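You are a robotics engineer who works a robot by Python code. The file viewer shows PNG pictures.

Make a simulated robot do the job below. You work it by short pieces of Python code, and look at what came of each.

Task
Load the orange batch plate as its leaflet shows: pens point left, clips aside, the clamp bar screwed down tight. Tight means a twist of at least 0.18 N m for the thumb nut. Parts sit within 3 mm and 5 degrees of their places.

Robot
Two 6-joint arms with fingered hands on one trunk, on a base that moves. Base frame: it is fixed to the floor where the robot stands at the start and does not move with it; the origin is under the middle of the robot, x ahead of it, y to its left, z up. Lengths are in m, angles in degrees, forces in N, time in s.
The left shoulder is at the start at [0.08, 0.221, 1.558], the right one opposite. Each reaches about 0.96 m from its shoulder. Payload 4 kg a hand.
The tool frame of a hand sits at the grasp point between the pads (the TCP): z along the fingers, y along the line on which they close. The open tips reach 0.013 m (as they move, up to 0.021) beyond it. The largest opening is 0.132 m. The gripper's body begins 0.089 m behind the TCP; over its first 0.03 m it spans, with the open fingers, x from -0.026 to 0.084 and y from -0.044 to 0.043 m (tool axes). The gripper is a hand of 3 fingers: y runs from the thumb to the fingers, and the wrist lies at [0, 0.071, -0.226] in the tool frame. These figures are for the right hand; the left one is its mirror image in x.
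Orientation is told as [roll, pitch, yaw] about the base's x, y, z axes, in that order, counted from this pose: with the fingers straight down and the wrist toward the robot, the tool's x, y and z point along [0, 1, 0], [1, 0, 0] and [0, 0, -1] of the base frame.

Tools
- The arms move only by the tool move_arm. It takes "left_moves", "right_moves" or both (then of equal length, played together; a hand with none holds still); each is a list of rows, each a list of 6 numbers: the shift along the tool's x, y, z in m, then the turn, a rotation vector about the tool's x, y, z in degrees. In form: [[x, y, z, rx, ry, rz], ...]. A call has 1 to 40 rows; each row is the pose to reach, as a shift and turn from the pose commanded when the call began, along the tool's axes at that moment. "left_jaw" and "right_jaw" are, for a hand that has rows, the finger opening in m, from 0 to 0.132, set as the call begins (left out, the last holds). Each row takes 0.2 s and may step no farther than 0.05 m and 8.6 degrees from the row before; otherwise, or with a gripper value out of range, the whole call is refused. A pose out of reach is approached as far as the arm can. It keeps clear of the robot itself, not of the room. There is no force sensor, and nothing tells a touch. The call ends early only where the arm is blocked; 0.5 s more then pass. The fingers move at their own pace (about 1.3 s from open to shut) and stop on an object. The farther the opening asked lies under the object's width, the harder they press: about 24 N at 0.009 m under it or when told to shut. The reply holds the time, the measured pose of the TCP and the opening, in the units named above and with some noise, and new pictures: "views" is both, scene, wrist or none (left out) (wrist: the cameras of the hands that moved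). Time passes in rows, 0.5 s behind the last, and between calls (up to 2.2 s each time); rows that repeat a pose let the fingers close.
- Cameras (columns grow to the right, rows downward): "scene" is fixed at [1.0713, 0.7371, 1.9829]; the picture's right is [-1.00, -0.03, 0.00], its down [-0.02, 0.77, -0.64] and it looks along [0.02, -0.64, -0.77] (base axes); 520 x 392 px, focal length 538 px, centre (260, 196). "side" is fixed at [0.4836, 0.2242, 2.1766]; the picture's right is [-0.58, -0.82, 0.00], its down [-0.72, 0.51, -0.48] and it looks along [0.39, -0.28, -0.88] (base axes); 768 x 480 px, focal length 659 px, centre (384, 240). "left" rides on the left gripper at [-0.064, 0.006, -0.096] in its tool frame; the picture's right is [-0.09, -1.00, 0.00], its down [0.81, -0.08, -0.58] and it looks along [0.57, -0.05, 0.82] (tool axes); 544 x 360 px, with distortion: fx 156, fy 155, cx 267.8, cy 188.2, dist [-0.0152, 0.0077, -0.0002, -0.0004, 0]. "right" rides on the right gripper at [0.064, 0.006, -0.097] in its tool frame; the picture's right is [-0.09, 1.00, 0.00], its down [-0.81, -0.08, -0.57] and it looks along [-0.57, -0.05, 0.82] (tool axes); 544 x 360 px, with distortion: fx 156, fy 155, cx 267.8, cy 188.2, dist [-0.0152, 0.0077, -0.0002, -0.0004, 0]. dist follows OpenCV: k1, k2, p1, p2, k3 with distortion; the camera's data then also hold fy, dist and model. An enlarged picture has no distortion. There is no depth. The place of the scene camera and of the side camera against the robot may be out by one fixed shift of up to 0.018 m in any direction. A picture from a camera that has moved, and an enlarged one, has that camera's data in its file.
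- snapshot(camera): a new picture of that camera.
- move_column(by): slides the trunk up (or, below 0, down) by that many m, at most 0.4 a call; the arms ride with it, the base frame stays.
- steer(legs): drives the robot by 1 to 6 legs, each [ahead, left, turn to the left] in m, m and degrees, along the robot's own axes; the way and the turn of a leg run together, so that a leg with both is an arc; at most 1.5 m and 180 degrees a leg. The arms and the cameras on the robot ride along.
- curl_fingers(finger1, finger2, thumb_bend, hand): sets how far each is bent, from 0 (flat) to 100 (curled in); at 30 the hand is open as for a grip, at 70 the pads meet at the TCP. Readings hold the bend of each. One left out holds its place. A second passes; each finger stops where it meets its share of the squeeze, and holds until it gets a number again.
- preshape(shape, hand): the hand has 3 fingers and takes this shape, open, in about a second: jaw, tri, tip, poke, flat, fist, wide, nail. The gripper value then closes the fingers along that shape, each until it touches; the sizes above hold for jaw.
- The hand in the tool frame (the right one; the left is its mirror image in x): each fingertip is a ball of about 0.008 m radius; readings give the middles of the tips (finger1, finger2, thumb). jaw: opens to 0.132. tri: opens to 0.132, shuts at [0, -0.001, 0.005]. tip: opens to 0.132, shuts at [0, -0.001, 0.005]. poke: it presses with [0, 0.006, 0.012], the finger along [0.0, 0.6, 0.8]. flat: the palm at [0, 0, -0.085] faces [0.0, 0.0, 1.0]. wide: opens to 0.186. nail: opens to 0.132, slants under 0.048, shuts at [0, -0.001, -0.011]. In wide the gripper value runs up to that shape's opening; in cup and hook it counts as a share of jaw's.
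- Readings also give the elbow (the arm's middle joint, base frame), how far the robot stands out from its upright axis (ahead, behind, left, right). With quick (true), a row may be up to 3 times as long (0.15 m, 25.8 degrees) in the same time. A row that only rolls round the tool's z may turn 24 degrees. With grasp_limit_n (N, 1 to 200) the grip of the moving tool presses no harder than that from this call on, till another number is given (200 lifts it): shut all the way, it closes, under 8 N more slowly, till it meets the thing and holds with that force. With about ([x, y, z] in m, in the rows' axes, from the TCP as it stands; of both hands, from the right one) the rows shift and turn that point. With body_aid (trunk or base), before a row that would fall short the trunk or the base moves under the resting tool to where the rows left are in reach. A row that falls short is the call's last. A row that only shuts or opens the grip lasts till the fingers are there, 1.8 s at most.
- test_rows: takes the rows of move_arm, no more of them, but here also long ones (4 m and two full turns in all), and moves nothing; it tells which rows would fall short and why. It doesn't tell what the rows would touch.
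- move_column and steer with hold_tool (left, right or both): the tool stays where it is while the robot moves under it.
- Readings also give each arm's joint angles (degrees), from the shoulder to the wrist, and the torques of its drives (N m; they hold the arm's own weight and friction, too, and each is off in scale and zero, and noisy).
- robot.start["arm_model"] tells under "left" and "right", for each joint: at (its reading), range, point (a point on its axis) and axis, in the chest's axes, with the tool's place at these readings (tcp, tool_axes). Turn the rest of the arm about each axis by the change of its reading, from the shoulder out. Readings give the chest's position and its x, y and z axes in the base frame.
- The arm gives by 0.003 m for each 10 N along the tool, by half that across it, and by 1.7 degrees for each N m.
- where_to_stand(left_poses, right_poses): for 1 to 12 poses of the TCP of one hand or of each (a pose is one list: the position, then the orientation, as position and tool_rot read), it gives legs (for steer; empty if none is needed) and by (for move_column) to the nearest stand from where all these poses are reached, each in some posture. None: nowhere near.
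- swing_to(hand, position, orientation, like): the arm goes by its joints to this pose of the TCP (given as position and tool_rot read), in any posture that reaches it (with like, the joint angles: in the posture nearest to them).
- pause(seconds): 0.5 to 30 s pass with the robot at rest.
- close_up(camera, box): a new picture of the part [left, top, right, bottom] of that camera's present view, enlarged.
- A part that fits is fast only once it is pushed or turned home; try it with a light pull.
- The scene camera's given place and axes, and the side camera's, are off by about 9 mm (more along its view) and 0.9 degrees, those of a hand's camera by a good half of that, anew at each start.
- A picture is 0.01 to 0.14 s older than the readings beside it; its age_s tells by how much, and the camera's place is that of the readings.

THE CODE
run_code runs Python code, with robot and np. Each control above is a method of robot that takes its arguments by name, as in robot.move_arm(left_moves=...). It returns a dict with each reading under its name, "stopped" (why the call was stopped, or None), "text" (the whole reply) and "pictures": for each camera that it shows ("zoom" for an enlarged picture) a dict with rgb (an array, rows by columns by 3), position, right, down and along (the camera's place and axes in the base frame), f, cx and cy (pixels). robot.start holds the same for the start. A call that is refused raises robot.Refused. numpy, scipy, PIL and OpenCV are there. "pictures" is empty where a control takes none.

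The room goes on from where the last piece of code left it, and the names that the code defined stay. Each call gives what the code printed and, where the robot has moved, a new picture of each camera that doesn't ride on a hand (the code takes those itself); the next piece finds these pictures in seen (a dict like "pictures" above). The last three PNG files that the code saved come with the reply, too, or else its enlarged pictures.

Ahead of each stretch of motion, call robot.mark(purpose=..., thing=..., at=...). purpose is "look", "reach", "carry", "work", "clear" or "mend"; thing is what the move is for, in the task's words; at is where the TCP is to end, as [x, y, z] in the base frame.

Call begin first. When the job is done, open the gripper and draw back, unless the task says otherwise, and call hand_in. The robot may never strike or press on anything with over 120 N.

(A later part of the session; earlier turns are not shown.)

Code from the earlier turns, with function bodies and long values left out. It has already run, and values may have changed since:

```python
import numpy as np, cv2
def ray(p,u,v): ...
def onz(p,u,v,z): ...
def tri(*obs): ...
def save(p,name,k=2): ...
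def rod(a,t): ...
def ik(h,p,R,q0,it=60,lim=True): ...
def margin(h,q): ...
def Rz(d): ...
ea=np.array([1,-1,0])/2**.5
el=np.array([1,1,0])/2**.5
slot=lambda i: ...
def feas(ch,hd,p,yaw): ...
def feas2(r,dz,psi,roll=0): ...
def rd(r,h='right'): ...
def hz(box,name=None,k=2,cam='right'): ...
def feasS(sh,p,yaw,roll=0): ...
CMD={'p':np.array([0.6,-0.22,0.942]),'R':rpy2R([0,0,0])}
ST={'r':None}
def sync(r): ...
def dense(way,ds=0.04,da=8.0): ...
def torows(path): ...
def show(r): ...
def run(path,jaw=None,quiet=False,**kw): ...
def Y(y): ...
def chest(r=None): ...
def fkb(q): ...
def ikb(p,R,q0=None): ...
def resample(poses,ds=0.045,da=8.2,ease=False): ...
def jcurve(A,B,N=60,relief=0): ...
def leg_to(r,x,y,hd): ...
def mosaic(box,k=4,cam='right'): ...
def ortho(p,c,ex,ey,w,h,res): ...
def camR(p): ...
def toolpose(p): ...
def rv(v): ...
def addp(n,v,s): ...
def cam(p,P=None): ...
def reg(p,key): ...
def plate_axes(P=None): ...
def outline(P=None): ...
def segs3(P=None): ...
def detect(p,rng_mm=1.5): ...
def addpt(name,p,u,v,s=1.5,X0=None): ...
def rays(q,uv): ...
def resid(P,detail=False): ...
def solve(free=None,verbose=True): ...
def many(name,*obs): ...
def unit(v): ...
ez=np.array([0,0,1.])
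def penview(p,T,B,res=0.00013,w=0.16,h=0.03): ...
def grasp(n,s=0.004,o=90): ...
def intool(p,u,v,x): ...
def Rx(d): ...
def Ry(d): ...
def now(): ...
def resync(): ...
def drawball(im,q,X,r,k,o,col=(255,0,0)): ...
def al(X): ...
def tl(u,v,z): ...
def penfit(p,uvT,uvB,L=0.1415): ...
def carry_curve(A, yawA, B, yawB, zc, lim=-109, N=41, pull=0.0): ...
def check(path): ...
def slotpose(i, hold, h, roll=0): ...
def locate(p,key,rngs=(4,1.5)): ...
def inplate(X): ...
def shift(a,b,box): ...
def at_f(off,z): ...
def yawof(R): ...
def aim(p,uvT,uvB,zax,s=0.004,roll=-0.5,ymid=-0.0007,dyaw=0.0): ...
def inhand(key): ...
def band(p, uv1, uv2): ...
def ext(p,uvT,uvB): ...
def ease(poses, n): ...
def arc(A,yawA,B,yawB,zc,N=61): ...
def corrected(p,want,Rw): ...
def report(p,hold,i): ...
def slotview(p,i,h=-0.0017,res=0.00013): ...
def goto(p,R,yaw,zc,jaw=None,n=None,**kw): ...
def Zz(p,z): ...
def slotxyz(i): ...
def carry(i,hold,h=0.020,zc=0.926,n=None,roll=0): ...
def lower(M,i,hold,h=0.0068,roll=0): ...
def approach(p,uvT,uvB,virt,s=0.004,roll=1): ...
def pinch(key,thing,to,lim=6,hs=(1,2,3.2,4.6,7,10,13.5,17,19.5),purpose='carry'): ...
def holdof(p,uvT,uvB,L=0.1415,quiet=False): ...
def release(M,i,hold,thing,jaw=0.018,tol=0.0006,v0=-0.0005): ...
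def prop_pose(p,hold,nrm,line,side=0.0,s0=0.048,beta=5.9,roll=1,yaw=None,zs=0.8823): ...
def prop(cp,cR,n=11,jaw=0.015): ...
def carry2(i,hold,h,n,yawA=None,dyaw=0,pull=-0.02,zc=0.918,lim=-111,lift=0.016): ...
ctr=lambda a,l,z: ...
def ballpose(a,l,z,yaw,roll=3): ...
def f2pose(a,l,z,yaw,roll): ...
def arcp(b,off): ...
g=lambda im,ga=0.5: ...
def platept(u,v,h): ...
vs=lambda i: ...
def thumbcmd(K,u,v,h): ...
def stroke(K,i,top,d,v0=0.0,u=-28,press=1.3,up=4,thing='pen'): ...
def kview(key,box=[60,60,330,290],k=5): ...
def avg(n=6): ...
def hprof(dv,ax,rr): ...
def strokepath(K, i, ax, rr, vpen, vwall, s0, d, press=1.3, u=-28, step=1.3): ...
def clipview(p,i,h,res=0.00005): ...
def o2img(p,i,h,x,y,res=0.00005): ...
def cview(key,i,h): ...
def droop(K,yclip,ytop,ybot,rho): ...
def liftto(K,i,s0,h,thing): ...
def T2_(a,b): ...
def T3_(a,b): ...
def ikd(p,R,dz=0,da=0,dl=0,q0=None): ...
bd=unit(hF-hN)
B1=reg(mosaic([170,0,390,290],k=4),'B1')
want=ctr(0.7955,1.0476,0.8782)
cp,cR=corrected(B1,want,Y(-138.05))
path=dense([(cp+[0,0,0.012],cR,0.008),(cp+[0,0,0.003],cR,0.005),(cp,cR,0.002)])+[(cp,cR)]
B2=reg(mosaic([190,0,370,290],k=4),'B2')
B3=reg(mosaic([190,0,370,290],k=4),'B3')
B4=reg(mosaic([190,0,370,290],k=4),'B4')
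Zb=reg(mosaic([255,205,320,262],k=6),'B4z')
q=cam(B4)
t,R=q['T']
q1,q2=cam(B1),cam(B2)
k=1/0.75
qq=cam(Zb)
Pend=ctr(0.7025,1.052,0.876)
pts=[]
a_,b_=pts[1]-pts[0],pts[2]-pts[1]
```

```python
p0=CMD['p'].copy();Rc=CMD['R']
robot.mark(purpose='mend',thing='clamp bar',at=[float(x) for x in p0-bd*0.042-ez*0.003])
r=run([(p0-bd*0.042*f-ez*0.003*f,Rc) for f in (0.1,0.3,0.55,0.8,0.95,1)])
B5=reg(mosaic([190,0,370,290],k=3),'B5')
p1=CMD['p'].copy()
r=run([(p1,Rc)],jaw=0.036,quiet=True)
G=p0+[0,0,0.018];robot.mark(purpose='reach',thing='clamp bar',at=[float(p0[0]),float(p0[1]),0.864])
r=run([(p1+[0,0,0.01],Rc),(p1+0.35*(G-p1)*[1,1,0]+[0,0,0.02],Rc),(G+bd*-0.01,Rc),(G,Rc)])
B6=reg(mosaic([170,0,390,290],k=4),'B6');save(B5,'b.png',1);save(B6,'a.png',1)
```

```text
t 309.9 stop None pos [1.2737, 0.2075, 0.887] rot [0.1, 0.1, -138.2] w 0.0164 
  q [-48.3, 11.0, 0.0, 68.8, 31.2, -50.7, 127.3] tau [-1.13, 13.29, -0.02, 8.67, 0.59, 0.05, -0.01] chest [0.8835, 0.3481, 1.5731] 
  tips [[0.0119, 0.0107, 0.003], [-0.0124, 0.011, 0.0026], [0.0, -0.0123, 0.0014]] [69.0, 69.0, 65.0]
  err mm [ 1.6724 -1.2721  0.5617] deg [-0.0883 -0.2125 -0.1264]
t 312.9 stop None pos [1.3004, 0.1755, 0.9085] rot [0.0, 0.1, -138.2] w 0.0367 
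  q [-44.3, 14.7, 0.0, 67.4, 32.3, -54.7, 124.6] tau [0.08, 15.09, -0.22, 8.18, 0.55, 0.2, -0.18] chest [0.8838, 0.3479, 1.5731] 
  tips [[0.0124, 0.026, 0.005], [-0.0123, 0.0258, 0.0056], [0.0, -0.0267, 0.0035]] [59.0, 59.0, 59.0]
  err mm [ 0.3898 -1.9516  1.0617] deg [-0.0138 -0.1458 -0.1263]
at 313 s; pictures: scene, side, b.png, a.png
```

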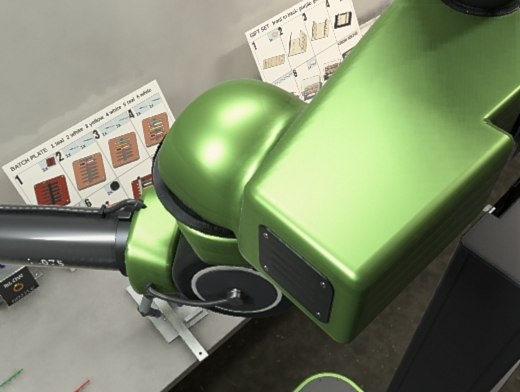

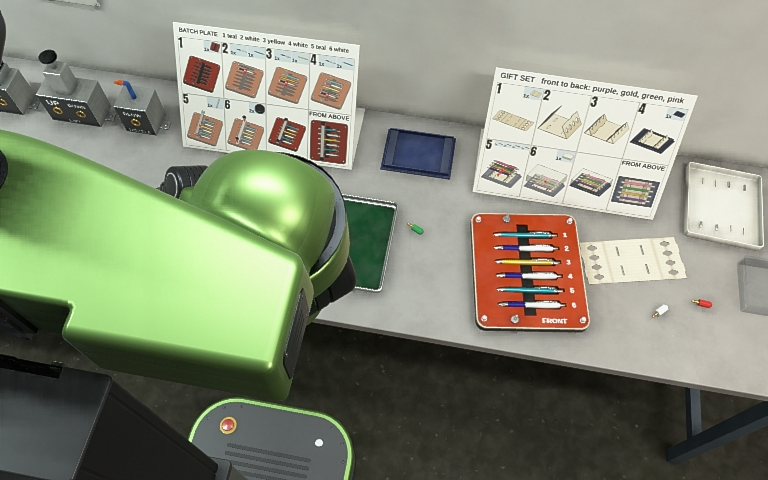

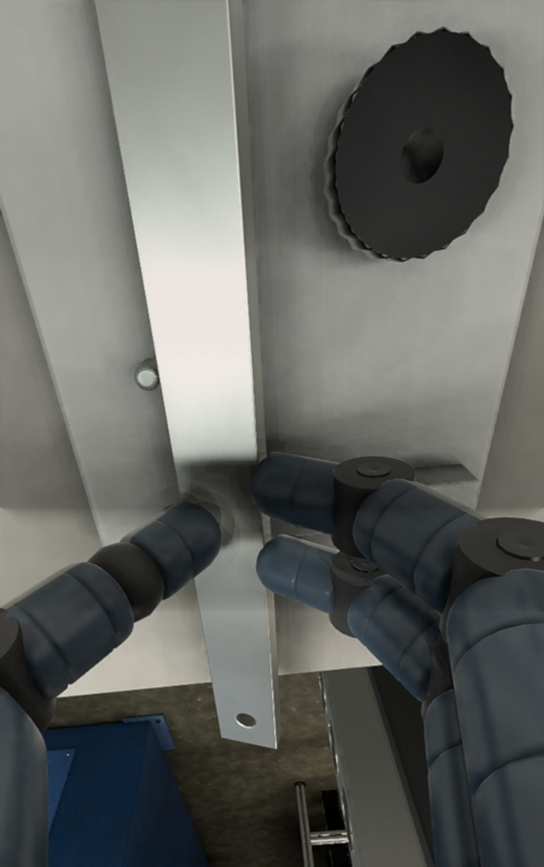

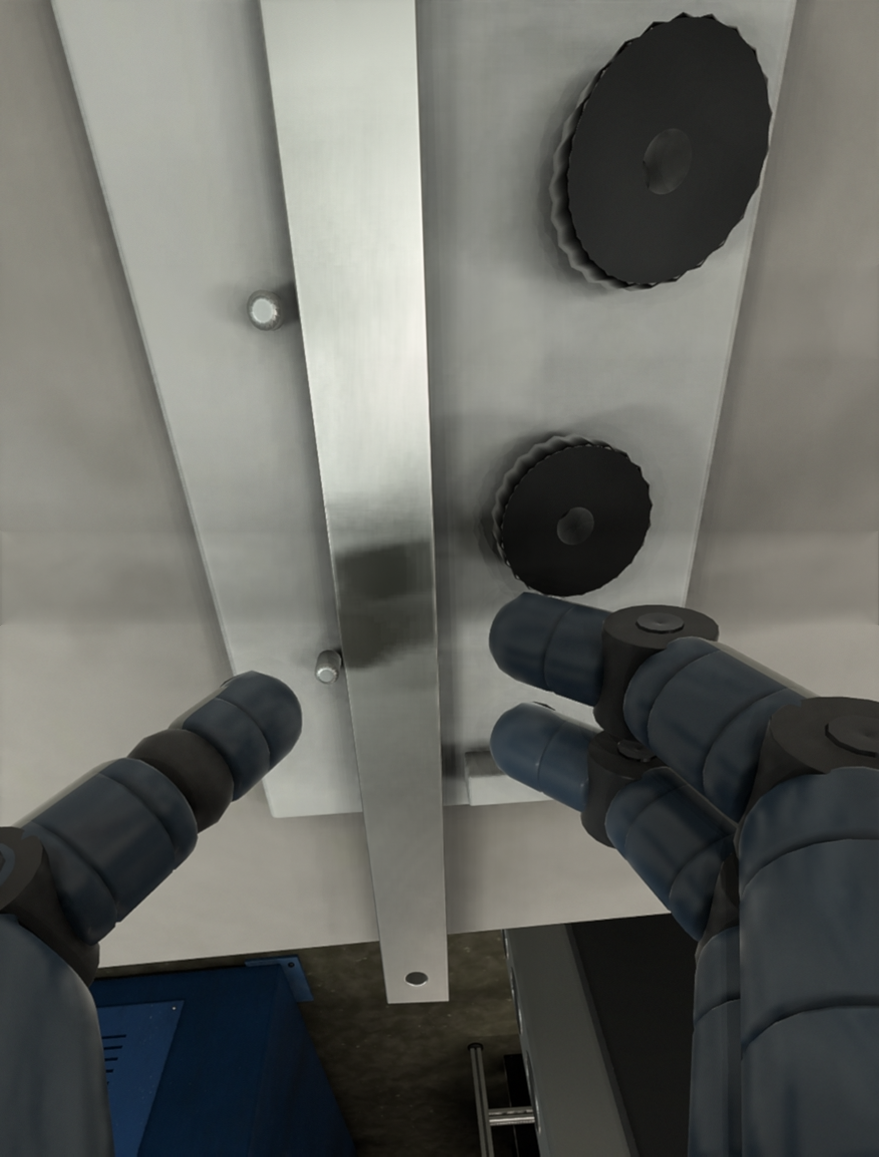

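```python
q=cam(B6);t,R=q['T'];print(al(t))
for nm,uv,z in [('nut1',(667,161),0.885),('nut2',(575,525),0.885),('pinF',(264,312),0.876),('pinN',(326,671),0.876),('holeN',(416,978),0.876),('endL',(388,1003),0.876),('endR',(449,1001),0.876),('edgeL',(263,30),0.876),('edgeR',(415,30),0.876),('blockTL',(468,777),0.8785),('block foot',(465,754),0.867),('holder corner',(271,818),0.867)]:
    print(nm,al(onz(q,*uv,z)).round(4))
q1=cam(B1)
for nm,uv,z in [('nut2',(615,439),0.885),('pinF',(272,186),0.876),('pinN',(337,617),0.876),('holder corner',(276,782),0.867),('holeN',(428,902),0.876)]:
    print('was',nm,al(onz(q1,*uv,z)).round(4))
save(g(ortho(q,ctr(0.78,1.035,0.876),-el,ea,0.12,0.25,0.0002),0.8),'b.png',1)
```

```text
[0.7958 1.0452 0.9086]
nut1 [0.8685 0.9953 0.885 ]
nut2 [0.8191 1.0072 0.885 ]
pinF [0.8602 1.0584 0.876 ]
pinN [0.7912 1.0621 0.876 ]
holeN [0.6704 1.0558 0.876 ]
endL [0.6572 1.0676 0.876 ]
endR [0.6552 1.0458 0.876 ]
edgeL [0.8918 1.0501 0.876 ]
edgeR [0.8886 1.0288 0.876 ]
blockTL [0.7569 1.0316 0.8785]
block foot [0.756  1.0313 0.867 ]
holder corner [0.7413 1.0901 0.867 ]
was nut2 [0.8362 1.0067 0.885 ]
was pinF [0.8773 1.057  0.876 ]
was pinN [0.8083 1.0609 0.876 ]
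was holder corner [0.7602 1.0883 0.867 ]
was holeN [0.7162 1.0518 0.876 ]
at 313 s; pictures: b.png
```

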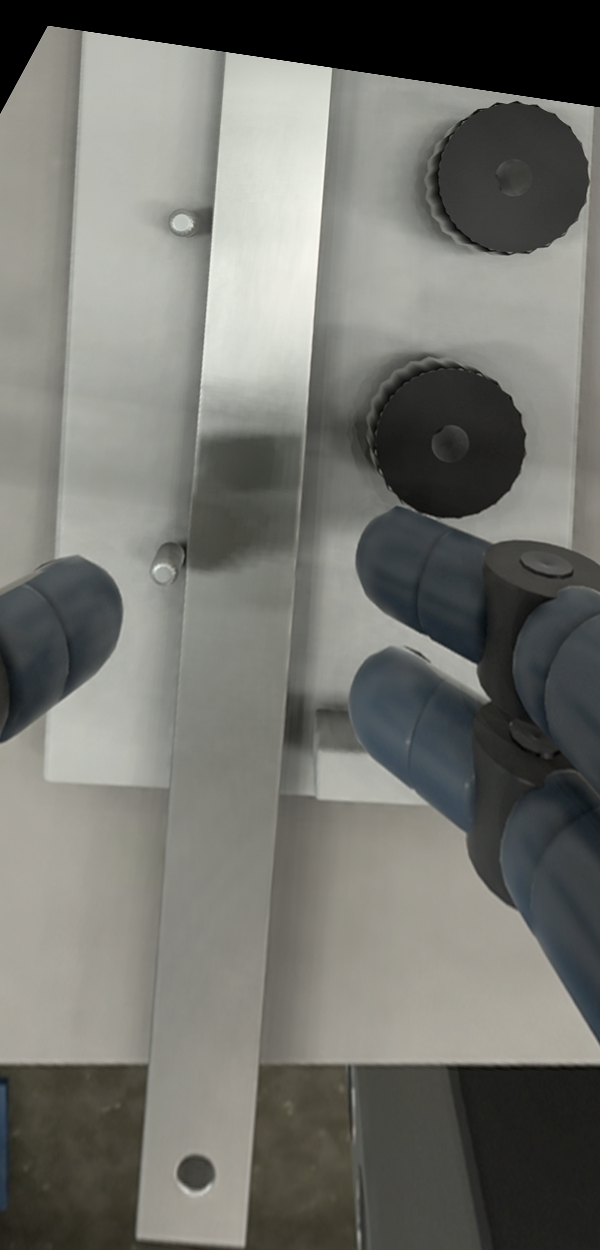

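```python
bd2=unit(ctr(0.8902,1.0395,0)-ctr(0.6562,1.0567,0));yb2=np.degrees(np.arctan2(bd2[1],bd2[0]))
want=ctr(0.78,1.0476,0.912)-0.0007*bd2;cp,cR=corrected(B6,want,Y(yb2-90))
robot.mark(purpose='reach',thing='clamp bar',at=[float(cp[0]),float(cp[1]),0.864])
r=run(dense([(cp,cR,0.009)]),quiet=True)
r=robot.preshape(shape='nail',hand='right');ST['r']=r
r=run([(cp-ez*h*1e-3,cR) for h in (0,1,3,6,10,15,20,24,26)],jaw=0.0315)
B7=reg(mosaic([170,0,390,290],k=4),'B7');save(B7,'a.png',1)
q=cam(B7);t,R=q['T'];print(al(t))
```

```text
corr mm [-9.9 13.4  3.4] [ 0.08  0.07 -1.08]
t 318.5 stop None pos [1.2912, 0.1881, 0.8867] rot [0.0, 0.1, -139.1] w 0.0315 
  q [-45.9, 14.1, 0.0, 64.6, 32.3, -50.7, 125.3] tau [-0.13, 14.77, -0.24, 7.98, 0.53, 0.24, -0.19] chest [0.884, 0.3483, 1.573] 
  tips [[0.0121, 0.0237, -0.0113], [-0.0119, 0.0233, -0.011], [0.0, -0.0253, -0.0126]] [65.0, 65.0, 48.0]
  err mm [ 1.0736 -2.7666  1.8475] deg [-0.0549 -0.18    0.0537]
[0.7805 1.0476 0.8871]
at 318 s; pictures: scene, side, a.png
```

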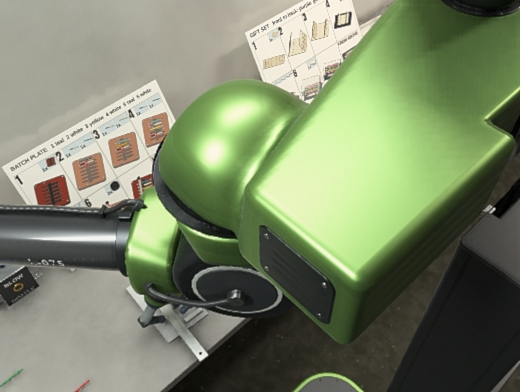

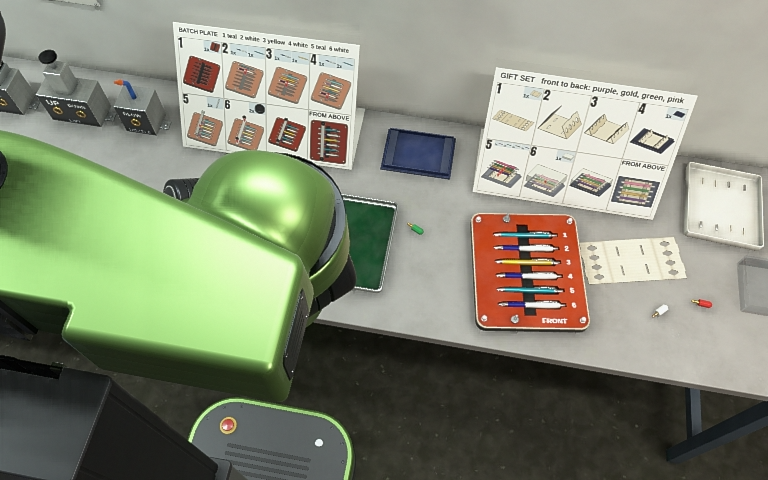

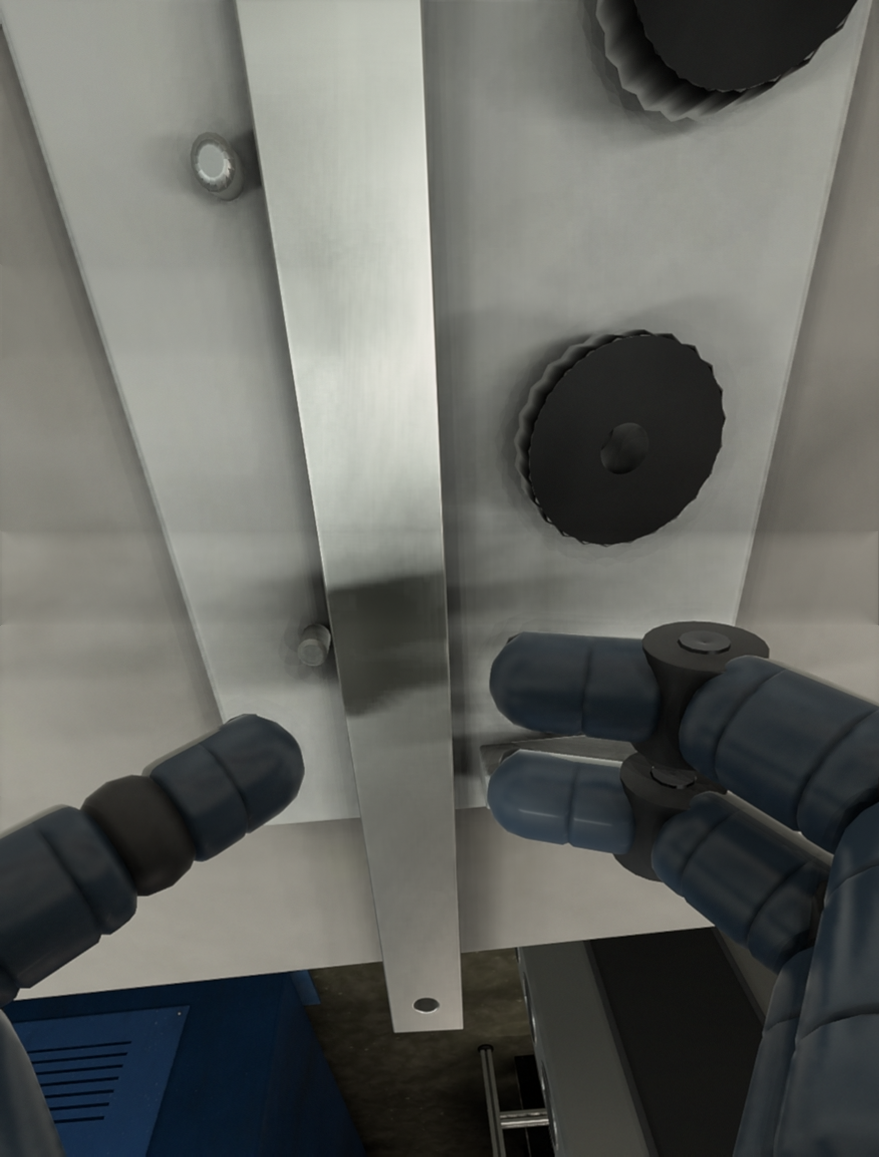

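```python
def it(q,uv,z):
    t,R=q['T'];return (R.T@(onz(q,*uv,z)-t)*1e3).round(1)
for nm,uv,z in [('pin top',(312,653),0.8768),('pin base',(315,638),0.868),('nut2',(625,448),0.886),('block foot',(480,746),0.868),('block foot R',(620,734),0.868),('holeN',(426,1004),0.8768),('L1',(240,40),0.8768),('R1',(421,40),0.8768),('L2',(394,1032),0.8768),('R2',(463,1029),0.8768)]:
    print(nm,it(q,uv,z))
```

```text
pin top [  9.9 -15.1  10.3]
pin base [  9.  -15.5  19.1]
nut2 [42.2 37.   1.1]
block foot [-21.   17.6  19.1]
block foot R [-20.6  49.1  19.1]
holeN [-107.    -0.3   10.3]
L1 [ 88.9 -10.4  10.3]
R1 [86.9 10.7 10.3]
L2 [-121.   -11.1   10.3]
R2 [-121.4   10.3   10.3]
at 318 s; pictures: none, as the robot has not moved
```

```python
t,R=q['T'];o=R.T@(q['position']-t)
def atx(uv,x):
    d=R.T@rays(q,uv)[0];return ((o+d*(x-o[0])/d[0])*1e3).round(1)
def atz(uv,z):
    d=R.T@rays(q,uv)[0];return ((o+d*(z-o[2])/d[2])*1e3).round(1)
print('tip1',atx((540,680),0.012),'link1',atx((590,684),0.012),atx((650,690),0.012))
for x in (0.019,0.020,0.021,0.022,0.023):print(x,'cap1',atx((705,650),x),'cap2',atx((675,779),x-0.024),'rim',atx((643,650),x),atx((768,650),x))
print('kn2 far side',atz((650,878),-0.028),atz((650,878),-0.024))
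```

```text
tip1 [ 12.   23.8 -11.1] link1 [ 12.   30.9 -13.6] [ 12.   38.8 -16.8]
0.019 cap1 [ 19.   44.6 -18.9] cap2 [ -5.   45.1 -17.2] rim [ 19.   36.6 -17.3] [ 19.   52.3 -20.4]
0.02 cap1 [ 20.   43.6 -20.7] cap2 [ -4.   44.5 -18.4] rim [ 20.   35.9 -19.3] [ 20.   51.2 -22.2]
0.021 cap1 [ 21.   42.6 -22.6] cap2 [ -3.   43.9 -19.6] rim [ 21.   35.1 -21.2] [ 21.   50.  -24.1]
0.022 cap1 [ 22.   41.7 -24.5] cap2 [ -2.   43.3 -20.8] rim [ 22.   34.3 -23.1] [ 22.   48.9 -25.9]
0.023 cap1 [ 23.   40.7 -26.4] cap2 [ -1.   42.7 -22. ] rim [ 23.   33.5 -25. ] [ 23.   47.7 -27.8]
kn2 far side [-16.  39. -28.] [-20.5  41.1 -24. ]
at 318 s; pictures: none, as the robot has not moved
```

```python
cp=CMD['p']+R@np.array([-0.0003,-0.0012,0]);cp[2]=CMD['p'][2]-(t[2]-0.8627);cR=CMD['R']@Rz(-0.0)
r=run(dense([(cp+[0,0,0.006],cR,0.0055),(cp,cR,0.0025)])+[(cp,cR)])
B8=reg(mosaic([190,60,370,290],k=4),'B8')
r=run([(cp,cR)]*8,jaw=0.0,grasp_limit_n=14)
B9=reg(mosaic([190,60,370,290],k=4),'B9')
save(np.hstack([B8['rgb'],B9['rgb']]),'a.png',1)
```

```text
t 320.7 stop None pos [1.2937, 0.191, 0.8647] rot [0.1, 0.4, -139.2] w 0.031 
  q [-46.1, 16.0, 0.0, 57.9, 34.9, -46.3, 121.7] tau [-0.34, 11.11, -0.22, 5.07, 0.23, 0.06, -0.23] chest [0.8827, 0.3494, 1.5726] 
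  tips [[0.0121, 0.0237, -0.0113], [-0.0125, 0.0239, -0.0114], [-0.0001, -0.0231, -0.0135]] [65.0, 65.0, 48.0]
  err mm [ 2.8611 -0.8777  4.2358] deg [ 0.0654 -0.4723 -0.0471]
t 322.4 stop None pos [1.2936, 0.1912, 0.865] rot [0.2, 0.2, -139.1] w 0.0202 
  q [-46.2, 16.1, 0.0, 57.6, 34.9, -46.2, 121.7] tau [-0.03, 12.01, -0.21, 6.02, 0.12, -0.14, -0.12] chest [0.8832, 0.349, 1.5725] 
  tips [[0.0118, 0.0186, -0.0123], [-0.0114, 0.0194, -0.0125], [0.0003, -0.0149, -0.0138]] [69.0, 70.0, 51.0]
  err mm [ 2.7611 -0.6777  4.5358] deg [-0.1407 -0.3865  0.0532]
at 322 s; pictures: scene, side, a.png
```

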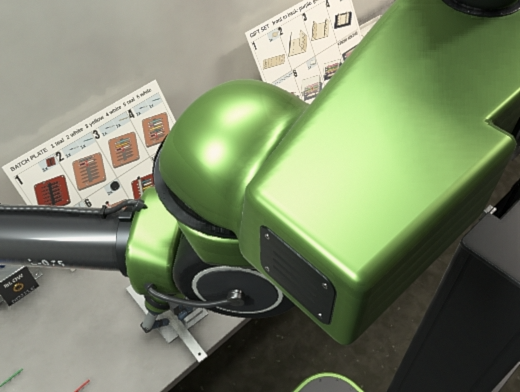

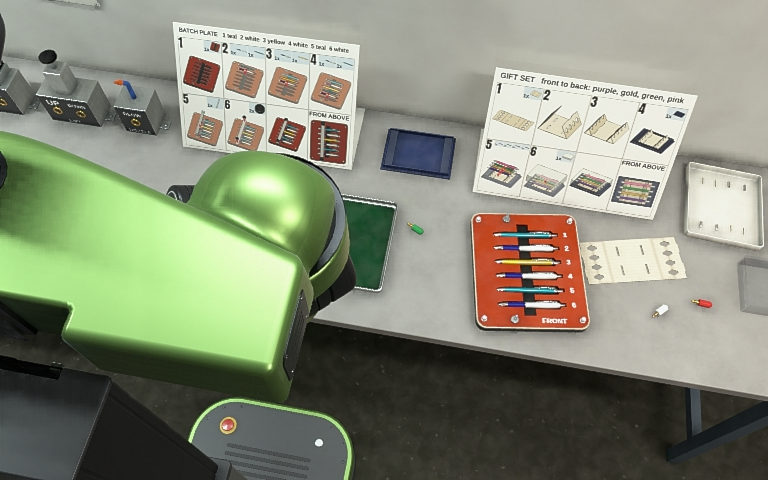

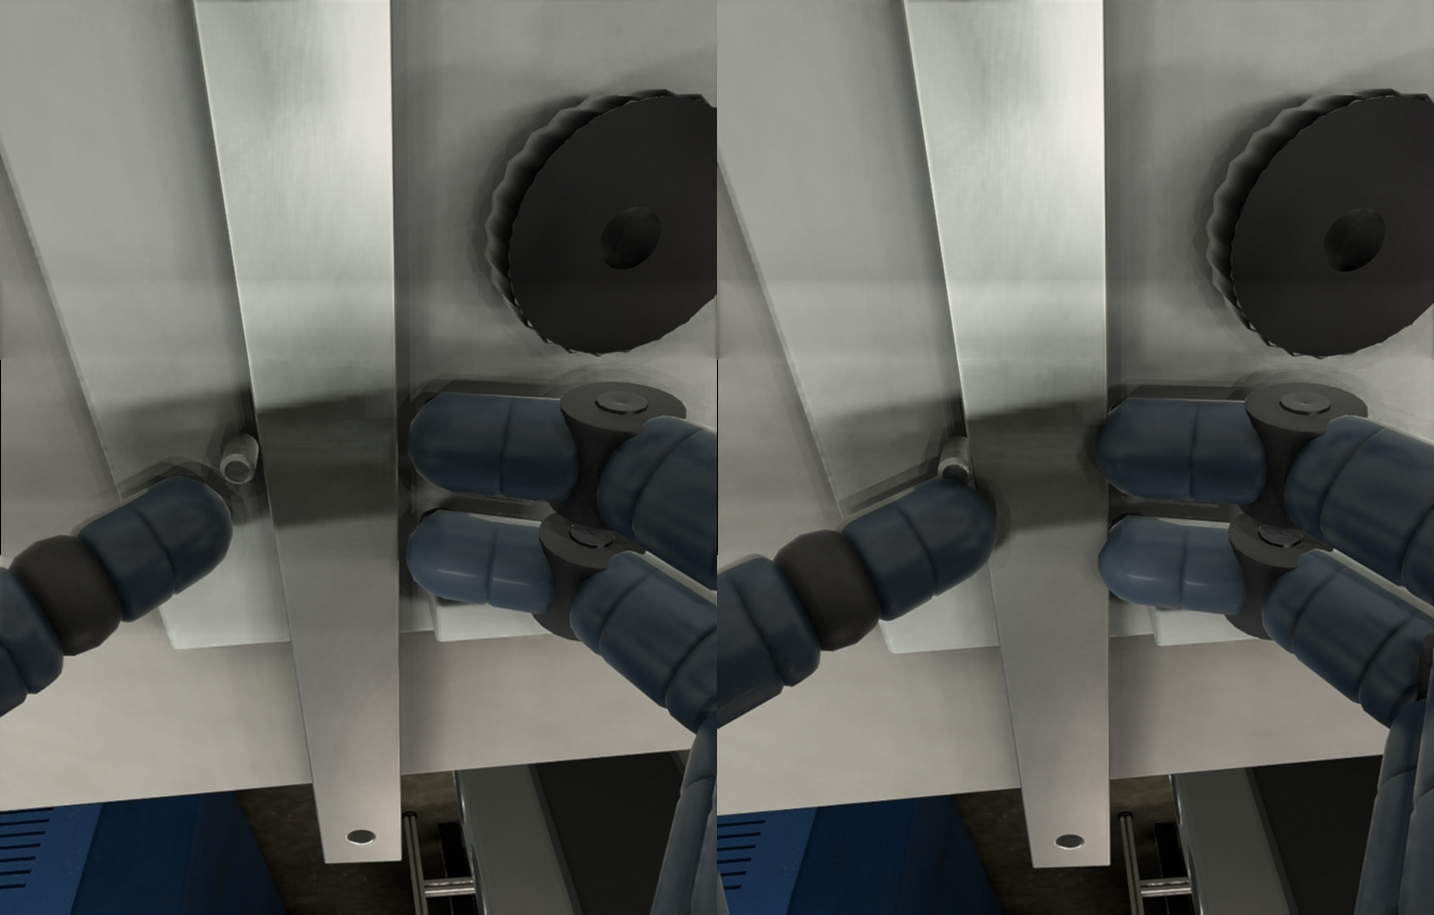

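```python
robot.mark(purpose='carry',thing='clamp bar',at=[float(x) for x in platept(-40.7,-12,3)])
r=run([(cp+[0,0,h*1e-3],cR) for h in (1.2,2.5,3.8,5,7,9.5,12)])
B10=reg(mosaic([190,60,370,290],k=4),'B10')
save(np.hstack([B9['rgb'],B10['rgb']]),'a.png',1)
```

```text
t 324.3 stop None pos [1.2932, 0.1889, 0.8721] rot [0.0, 0.0, -139.2] w 0.0151 
  q [-46.0, 15.1, 0.0, 60.7, 33.7, -48.1, 123.3] tau [-0.19, 15.71, -0.32, 8.33, 0.39, 0.13, -0.11] chest [0.8837, 0.3486, 1.5725] 
  tips [[0.0114, 0.0167, -0.0114], [-0.0119, 0.0174, -0.011], [-0.0004, -0.0121, -0.0129]] [71.0, 70.0, 54.0]
  err mm [ 2.3611 -2.9777 -0.3642] deg [-0.1204 -0.1043 -0.0462]
at 324 s; pictures: scene, side, a.png
```

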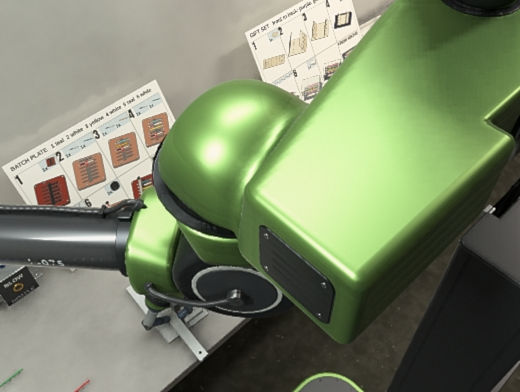

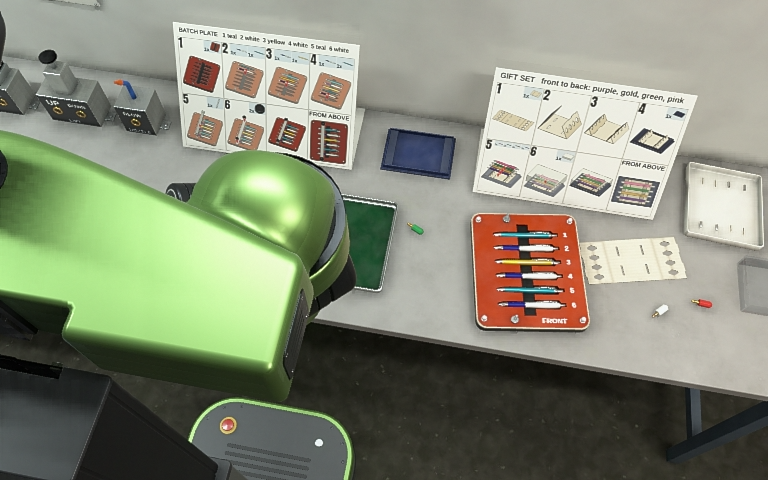

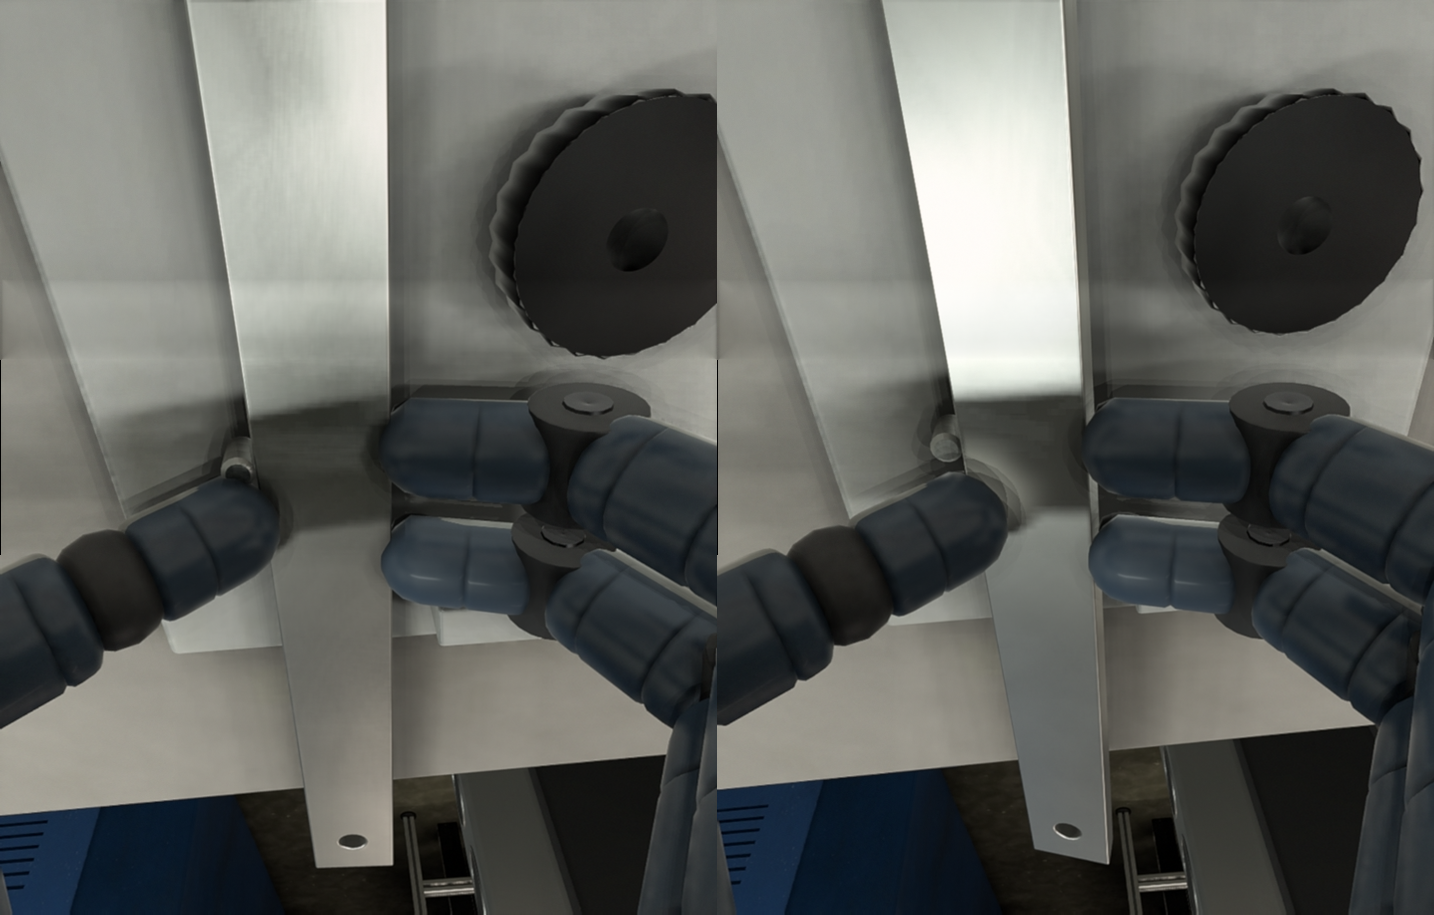

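```python
print(it(q,(355,818),0.868),it(q,(484,808),0.868))
p0=CMD['p'].copy();Rc=CMD['R']
robot.mark(purpose='mend',thing='clamp bar',at=[float(x) for x in p0-ez*0.005])
r=run([(p0-ez*0.002,Rc),(p0-ez*0.0045,Rc)],quiet=True)
p1=CMD['p'].copy();r=run([(p1,Rc)],jaw=0.0315,quiet=True)
G=p1-bd2*0.0625+ez*0.017;GR=Rc@Rx(-2)
robot.mark(purpose='reach',thing='clamp bar',at=[float(G[0]),float(G[1]),0.861])
r=run([(p1+ez*0.008,Rc),(p1+ez*0.018-bd2*0.003,Rc),(p1+ez*0.021-bd2*0.02,Rc),(p1+ez*0.021-bd2*0.042,GR),(G+ez*0.003+bd2*0.005,GR),(G,GR)])
B11=reg(mosaic([170,0,390,290],k=4),'B11');save(B11,'a.png',1)
q=cam(B11);t,R=q['T'];print(al(t))
```

```text
[-39.9 -13.5  19.1] [-39.6  18.4  19.1]
t 328.0 stop None pos [1.2504, 0.2368, 0.8878] rot [-0.2, -1.8, -139.1] w 0.0314 
  q [-53.1, 8.7, 0.0, 72.3, 26.0, -50.4, 135.8] tau [-0.68, 12.32, -0.11, 8.51, 0.4, 0.28, -0.11] chest [0.8833, 0.3488, 1.5725] 
  tips [[0.0128, 0.0239, -0.0113], [-0.0123, 0.024, -0.011], [-0.0002, -0.0254, -0.0123]] [66.0, 65.0, 48.0]
  err mm [ 0.3966 -2.3927  2.8358] deg [ 0.1617 -0.1248  0.0469]
[0.717  1.0538 0.8884]
at 328 s; pictures: scene, side, a.png
```

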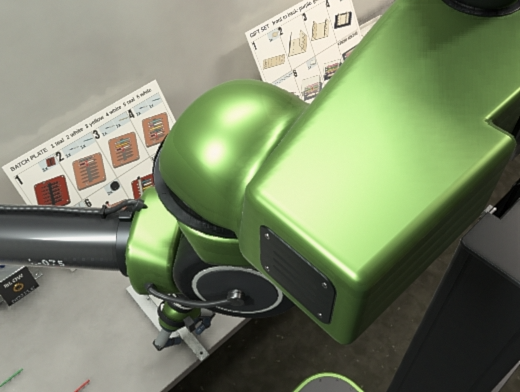

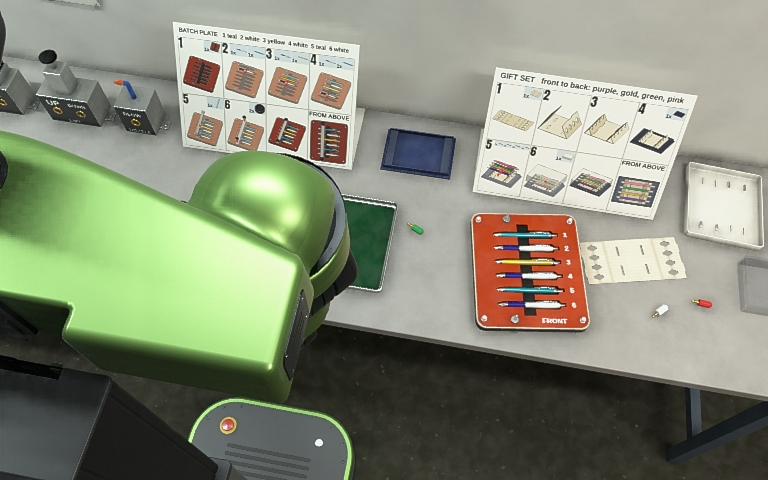

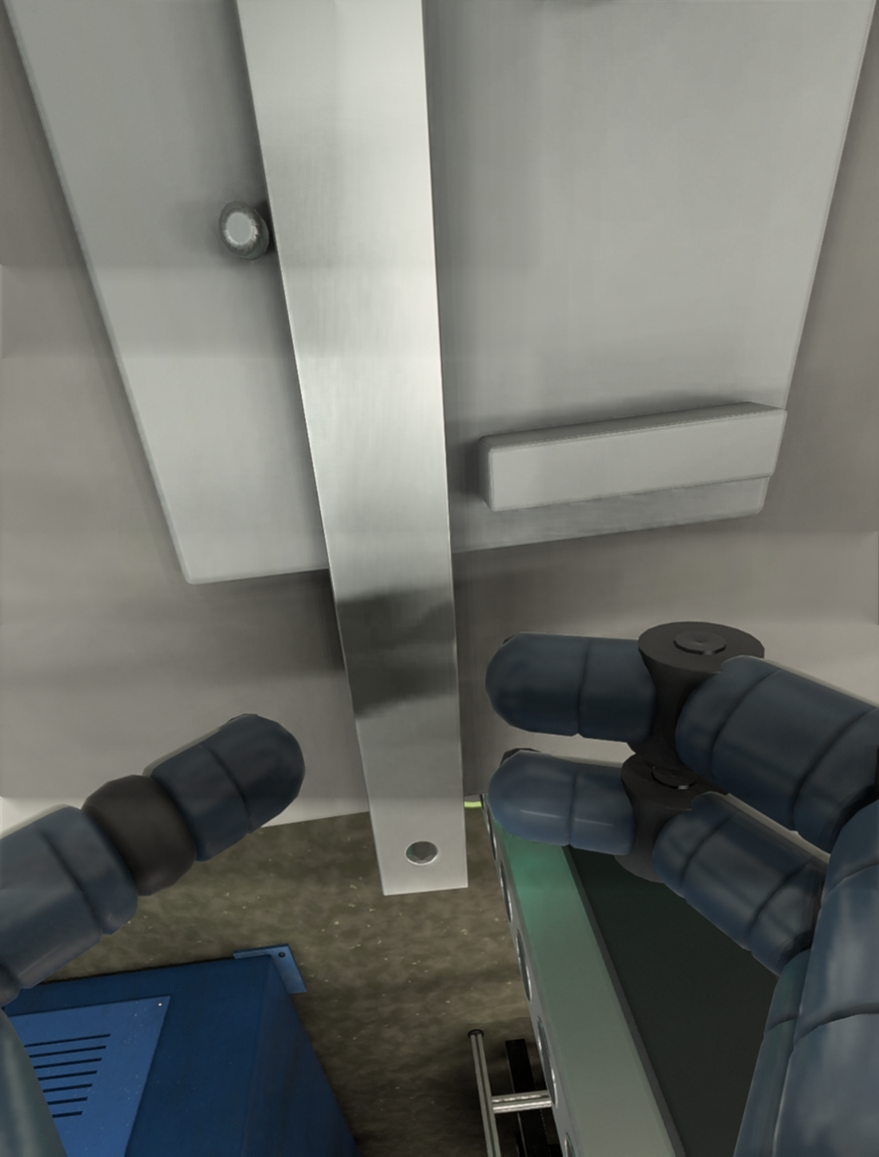

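```python
for nm,uv,z in [('holder edge',(453,553),0.868),('holder edge R',(600,533),0.868),('holeN',(422,853),0.8768),('L1',(242,40),0.8768),('R1',(424,40),0.8768),('L2',(385,894),0.8768),('R2',(467,887),0.8768),('pin',(240,228),0.8768),('blockTL',(490,450),0.879),('blockTL2',(493,509),0.879)]:
    print(nm,it(q,uv,z),al(onz(q,*uv,z)).round(4))
q7=cam(B7)
for nm,a,b in [('pin top',(312,653),(240,228)),('holeN',(426,1004),(422,853)),('holder corner',(268,824),(190,582))]:
    X,e=tri((q7,*a),(q,*b));print(nm,al(X).round(4),round(e[0]*1e3,2))
```

```text
holder edge [23.1 13.2 20.7] [0.7389 1.0384 0.868 ]
holder edge R [24.  40.9 21.6] [0.7378 1.0107 0.868 ]
holeN [-46.3   2.4  11.8] [0.6705 1.0544 0.8768]
L1 [ 89.  -10.3  10.9] [0.8064 1.0573 0.8768]
R1 [87.2 11.2 11.6] [0.803  1.036  0.8768]
L2 [-59.6  -7.9  11.5] [0.658  1.0657 0.8768]
R2 [-59.8  13.1  12.2] [0.6563 1.0447 0.8768]
pin [ 72.3 -14.4  10.8] [0.7901 1.0626 0.8768]
blockTL [42.2 18.7  9.8] [0.7577 1.0318 0.879 ]
blockTL2 [33.2 19.2  9.9] [0.7486 1.032  0.879 ]
pin top [0.7903 1.0627 0.8743] 0.26
holeN [0.6661 1.0556 0.8721] 0.93
holder corner [0.7418 1.0881 0.8664] 1.48
at 328 s; pictures: none, as the robot has not moved
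```

```python
cp=CMD['p']+R@np.array([0,0.0017+0.0007,0]);cp[2]=CMD['p'][2]-(t[2]-0.8598);cR=CMD['R']@Rz(-0.8)
path=dense([(cp+[0,0,0.006],cR,0.006),(cp,cR,0.0025)])+[(cp,cR)];assert check(path)
r=run(path)
B12=reg(mosaic([190,0,370,290],k=4),'B12')
r=run([(cp,cR)]*8,jaw=0.0,grasp_limit_n=14)
B13=reg(mosaic([190,0,370,290],k=4),'B13')
robot.mark(purpose='carry',thing='clamp bar',at=[float(x) for x in platept(-40.7,-75,3)])
r=run([(cp+[0,0,h*1e-3],cR) for h in (1.5,3,5,8,12,16,19)])
B14=reg(mosaic([190,0,370,290],k=4),'B14')
save(np.hstack([B12['rgb'],B13['rgb'],B14['rgb']]),'a.png',0.75)
```

```text
8 rows; min [-53.  10.   0.  64.  27. -49. 131.   0.] max [-53.  11.   0.  69.  29. -46. 135.   0.]
every row is in reach
t 329.9 stop None pos [1.2489, 0.2364, 0.8596] rot [0.2, -2.1, -138.8] w 0.0315 
  q [-53.1, 10.0, 0.0, 65.6, 27.9, -45.9, 132.2] tau [-0.4, 12.17, -0.16, 7.2, 0.33, 0.09, -0.18] chest [0.8833, 0.3489, 1.5725] 
  tips [[0.0128, 0.0239, -0.0113], [-0.0123, 0.024, -0.011], [-0.0002, -0.0254, -0.0123]] [66.0, 65.0, 48.0]
  err mm [ 0.7114 -1.224   3.1986] deg [-0.3579 -0.1794 -0.4384]
t 332.4 stop None pos [1.249, 0.2357, 0.8588] rot [0.1, -2.2, -138.8] w 0.019 
  q [-53.1, 10.1, 0.0, 65.4, 27.9, -45.8, 132.1] tau [-0.12, 12.93, -0.18, 8.24, 0.34, 0.21, -0.16] chest [0.8834, 0.3489, 1.5725] 
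  tips [[0.0123, 0.016, -0.0111], [-0.0127, 0.0157, -0.0116], [-0.0001, -0.0183, -0.0134]] [71.0, 71.0, 49.0]
  err mm [ 0.8114 -1.924   2.3986] deg [-0.3491 -0.0383 -0.4417]
t 334.4 stop None pos [1.2489, 0.2358, 0.8766] rot [0.0, -2.2, -138.7] w 0.0186 
  q [-53.1, 8.9, 0.0, 70.2, 26.5, -49.2, 134.4] tau [-0.53, 13.64, -0.16, 8.32, 0.28, 0.24, -0.11] chest [0.8834, 0.3488, 1.5725] 
  tips [[0.0123, 0.016, -0.0111], [-0.0127, 0.0157, -0.0116], [-0.0001, -0.0183, -0.0134]] [71.0, 71.0, 49.0]
  err mm [ 0.7114 -1.824   1.1986] deg [-0.2742  0.0275 -0.3454]
at 334 s; pictures: scene, side, a.png
```

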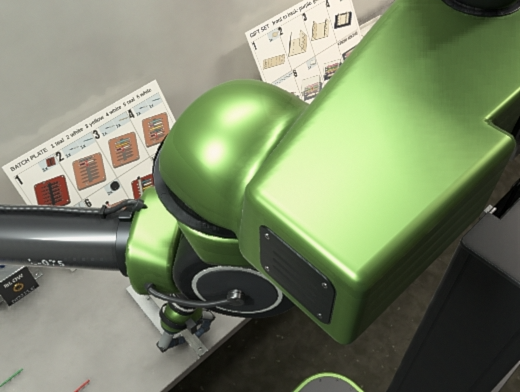

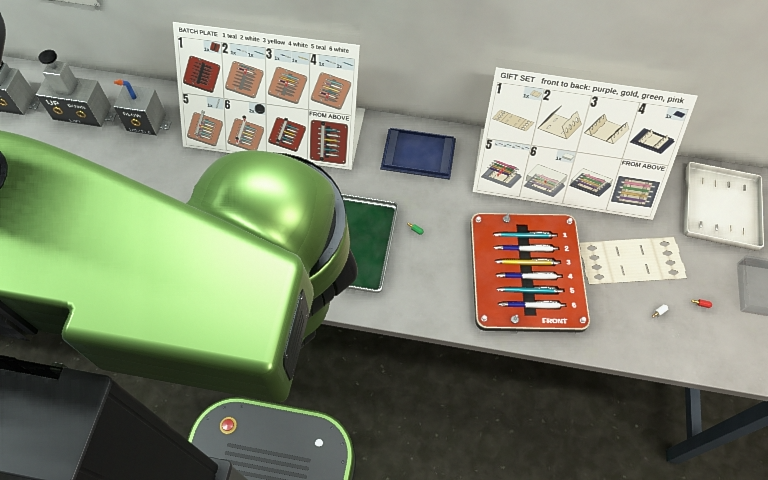

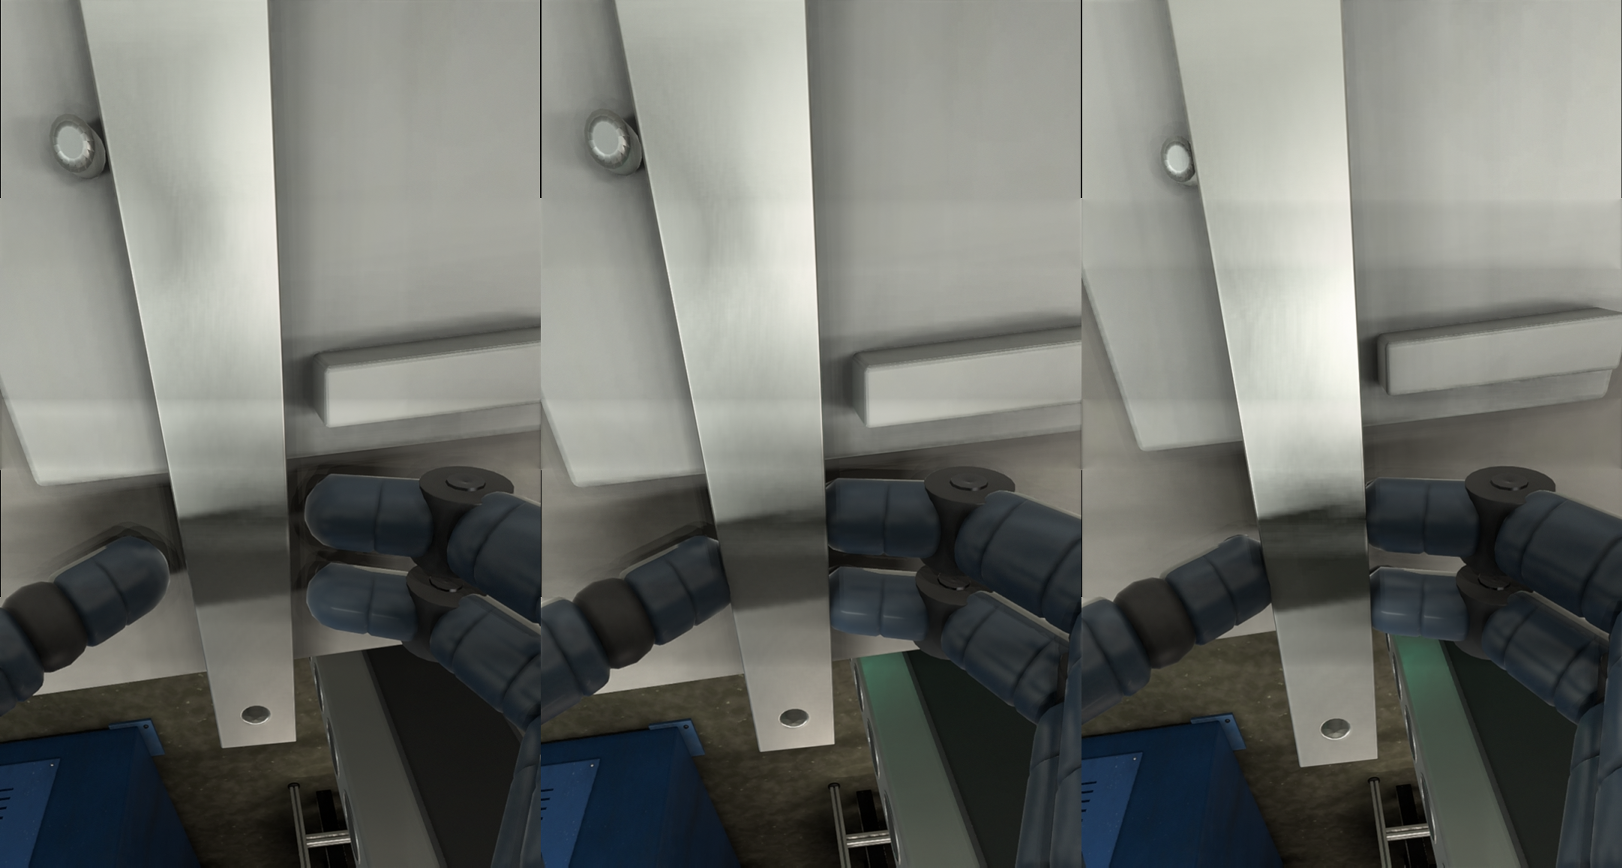

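```python
p0=CMD['p'].copy();Rc=CMD['R'];ex_=unit(Rc[:,0]*[1,1,0]);ey_=unit(Rc[:,1]*[1,1,0])
G=p0-0.013*ex_+0.029*ey_;GR=rv(ez*np.radians(9.5))@Rc
robot.mark(purpose='mend',thing='clamp bar',at=[float(x) for x in G])
path=[(p0+ez*0.003,Rc)]+[(p0+(G-p0)*f+ez*0.004,rv(ez*np.radians(9.5*f))@Rc) for f in (0.1,0.25,0.42,0.6,0.77,0.92,1)]+[(G+ez*0.002,GR),(G,GR),(G-ez*0.0012,GR)]
assert check(path)
r=run(path)
B15=reg(mosaic([170,0,390,290],k=4),'B15');save(B15,'a.png',1)
```

```text
11 rows; min [-53.   5.   0.  69.  27. -56. 122.   0.] max [-51.  10.   0.  75.  32. -49. 134.   0.]
every row is in reach
t 337.0 stop None pos [1.2192, 0.2268, 0.8762] rot [-0.3, -1.8, -129.1] w 0.0181 
  q [-51.0, 5.1, 0.0, 74.6, 32.1, -55.2, 122.2] tau [-0.21, 11.73, -0.18, 8.51, 0.6, 0.23, -0.24] chest [0.8833, 0.3488, 1.5725] 
  tips [[0.0123, 0.016, -0.0111], [-0.0116, 0.0164, -0.0114], [0.0004, -0.0175, -0.0119]] [71.0, 71.0, 49.0]
  err mm [ 1.3188 -1.2649  1.9986] deg [ 0.2246 -0.0368 -0.256 ]
at 337 s; pictures: scene, side, a.png
```

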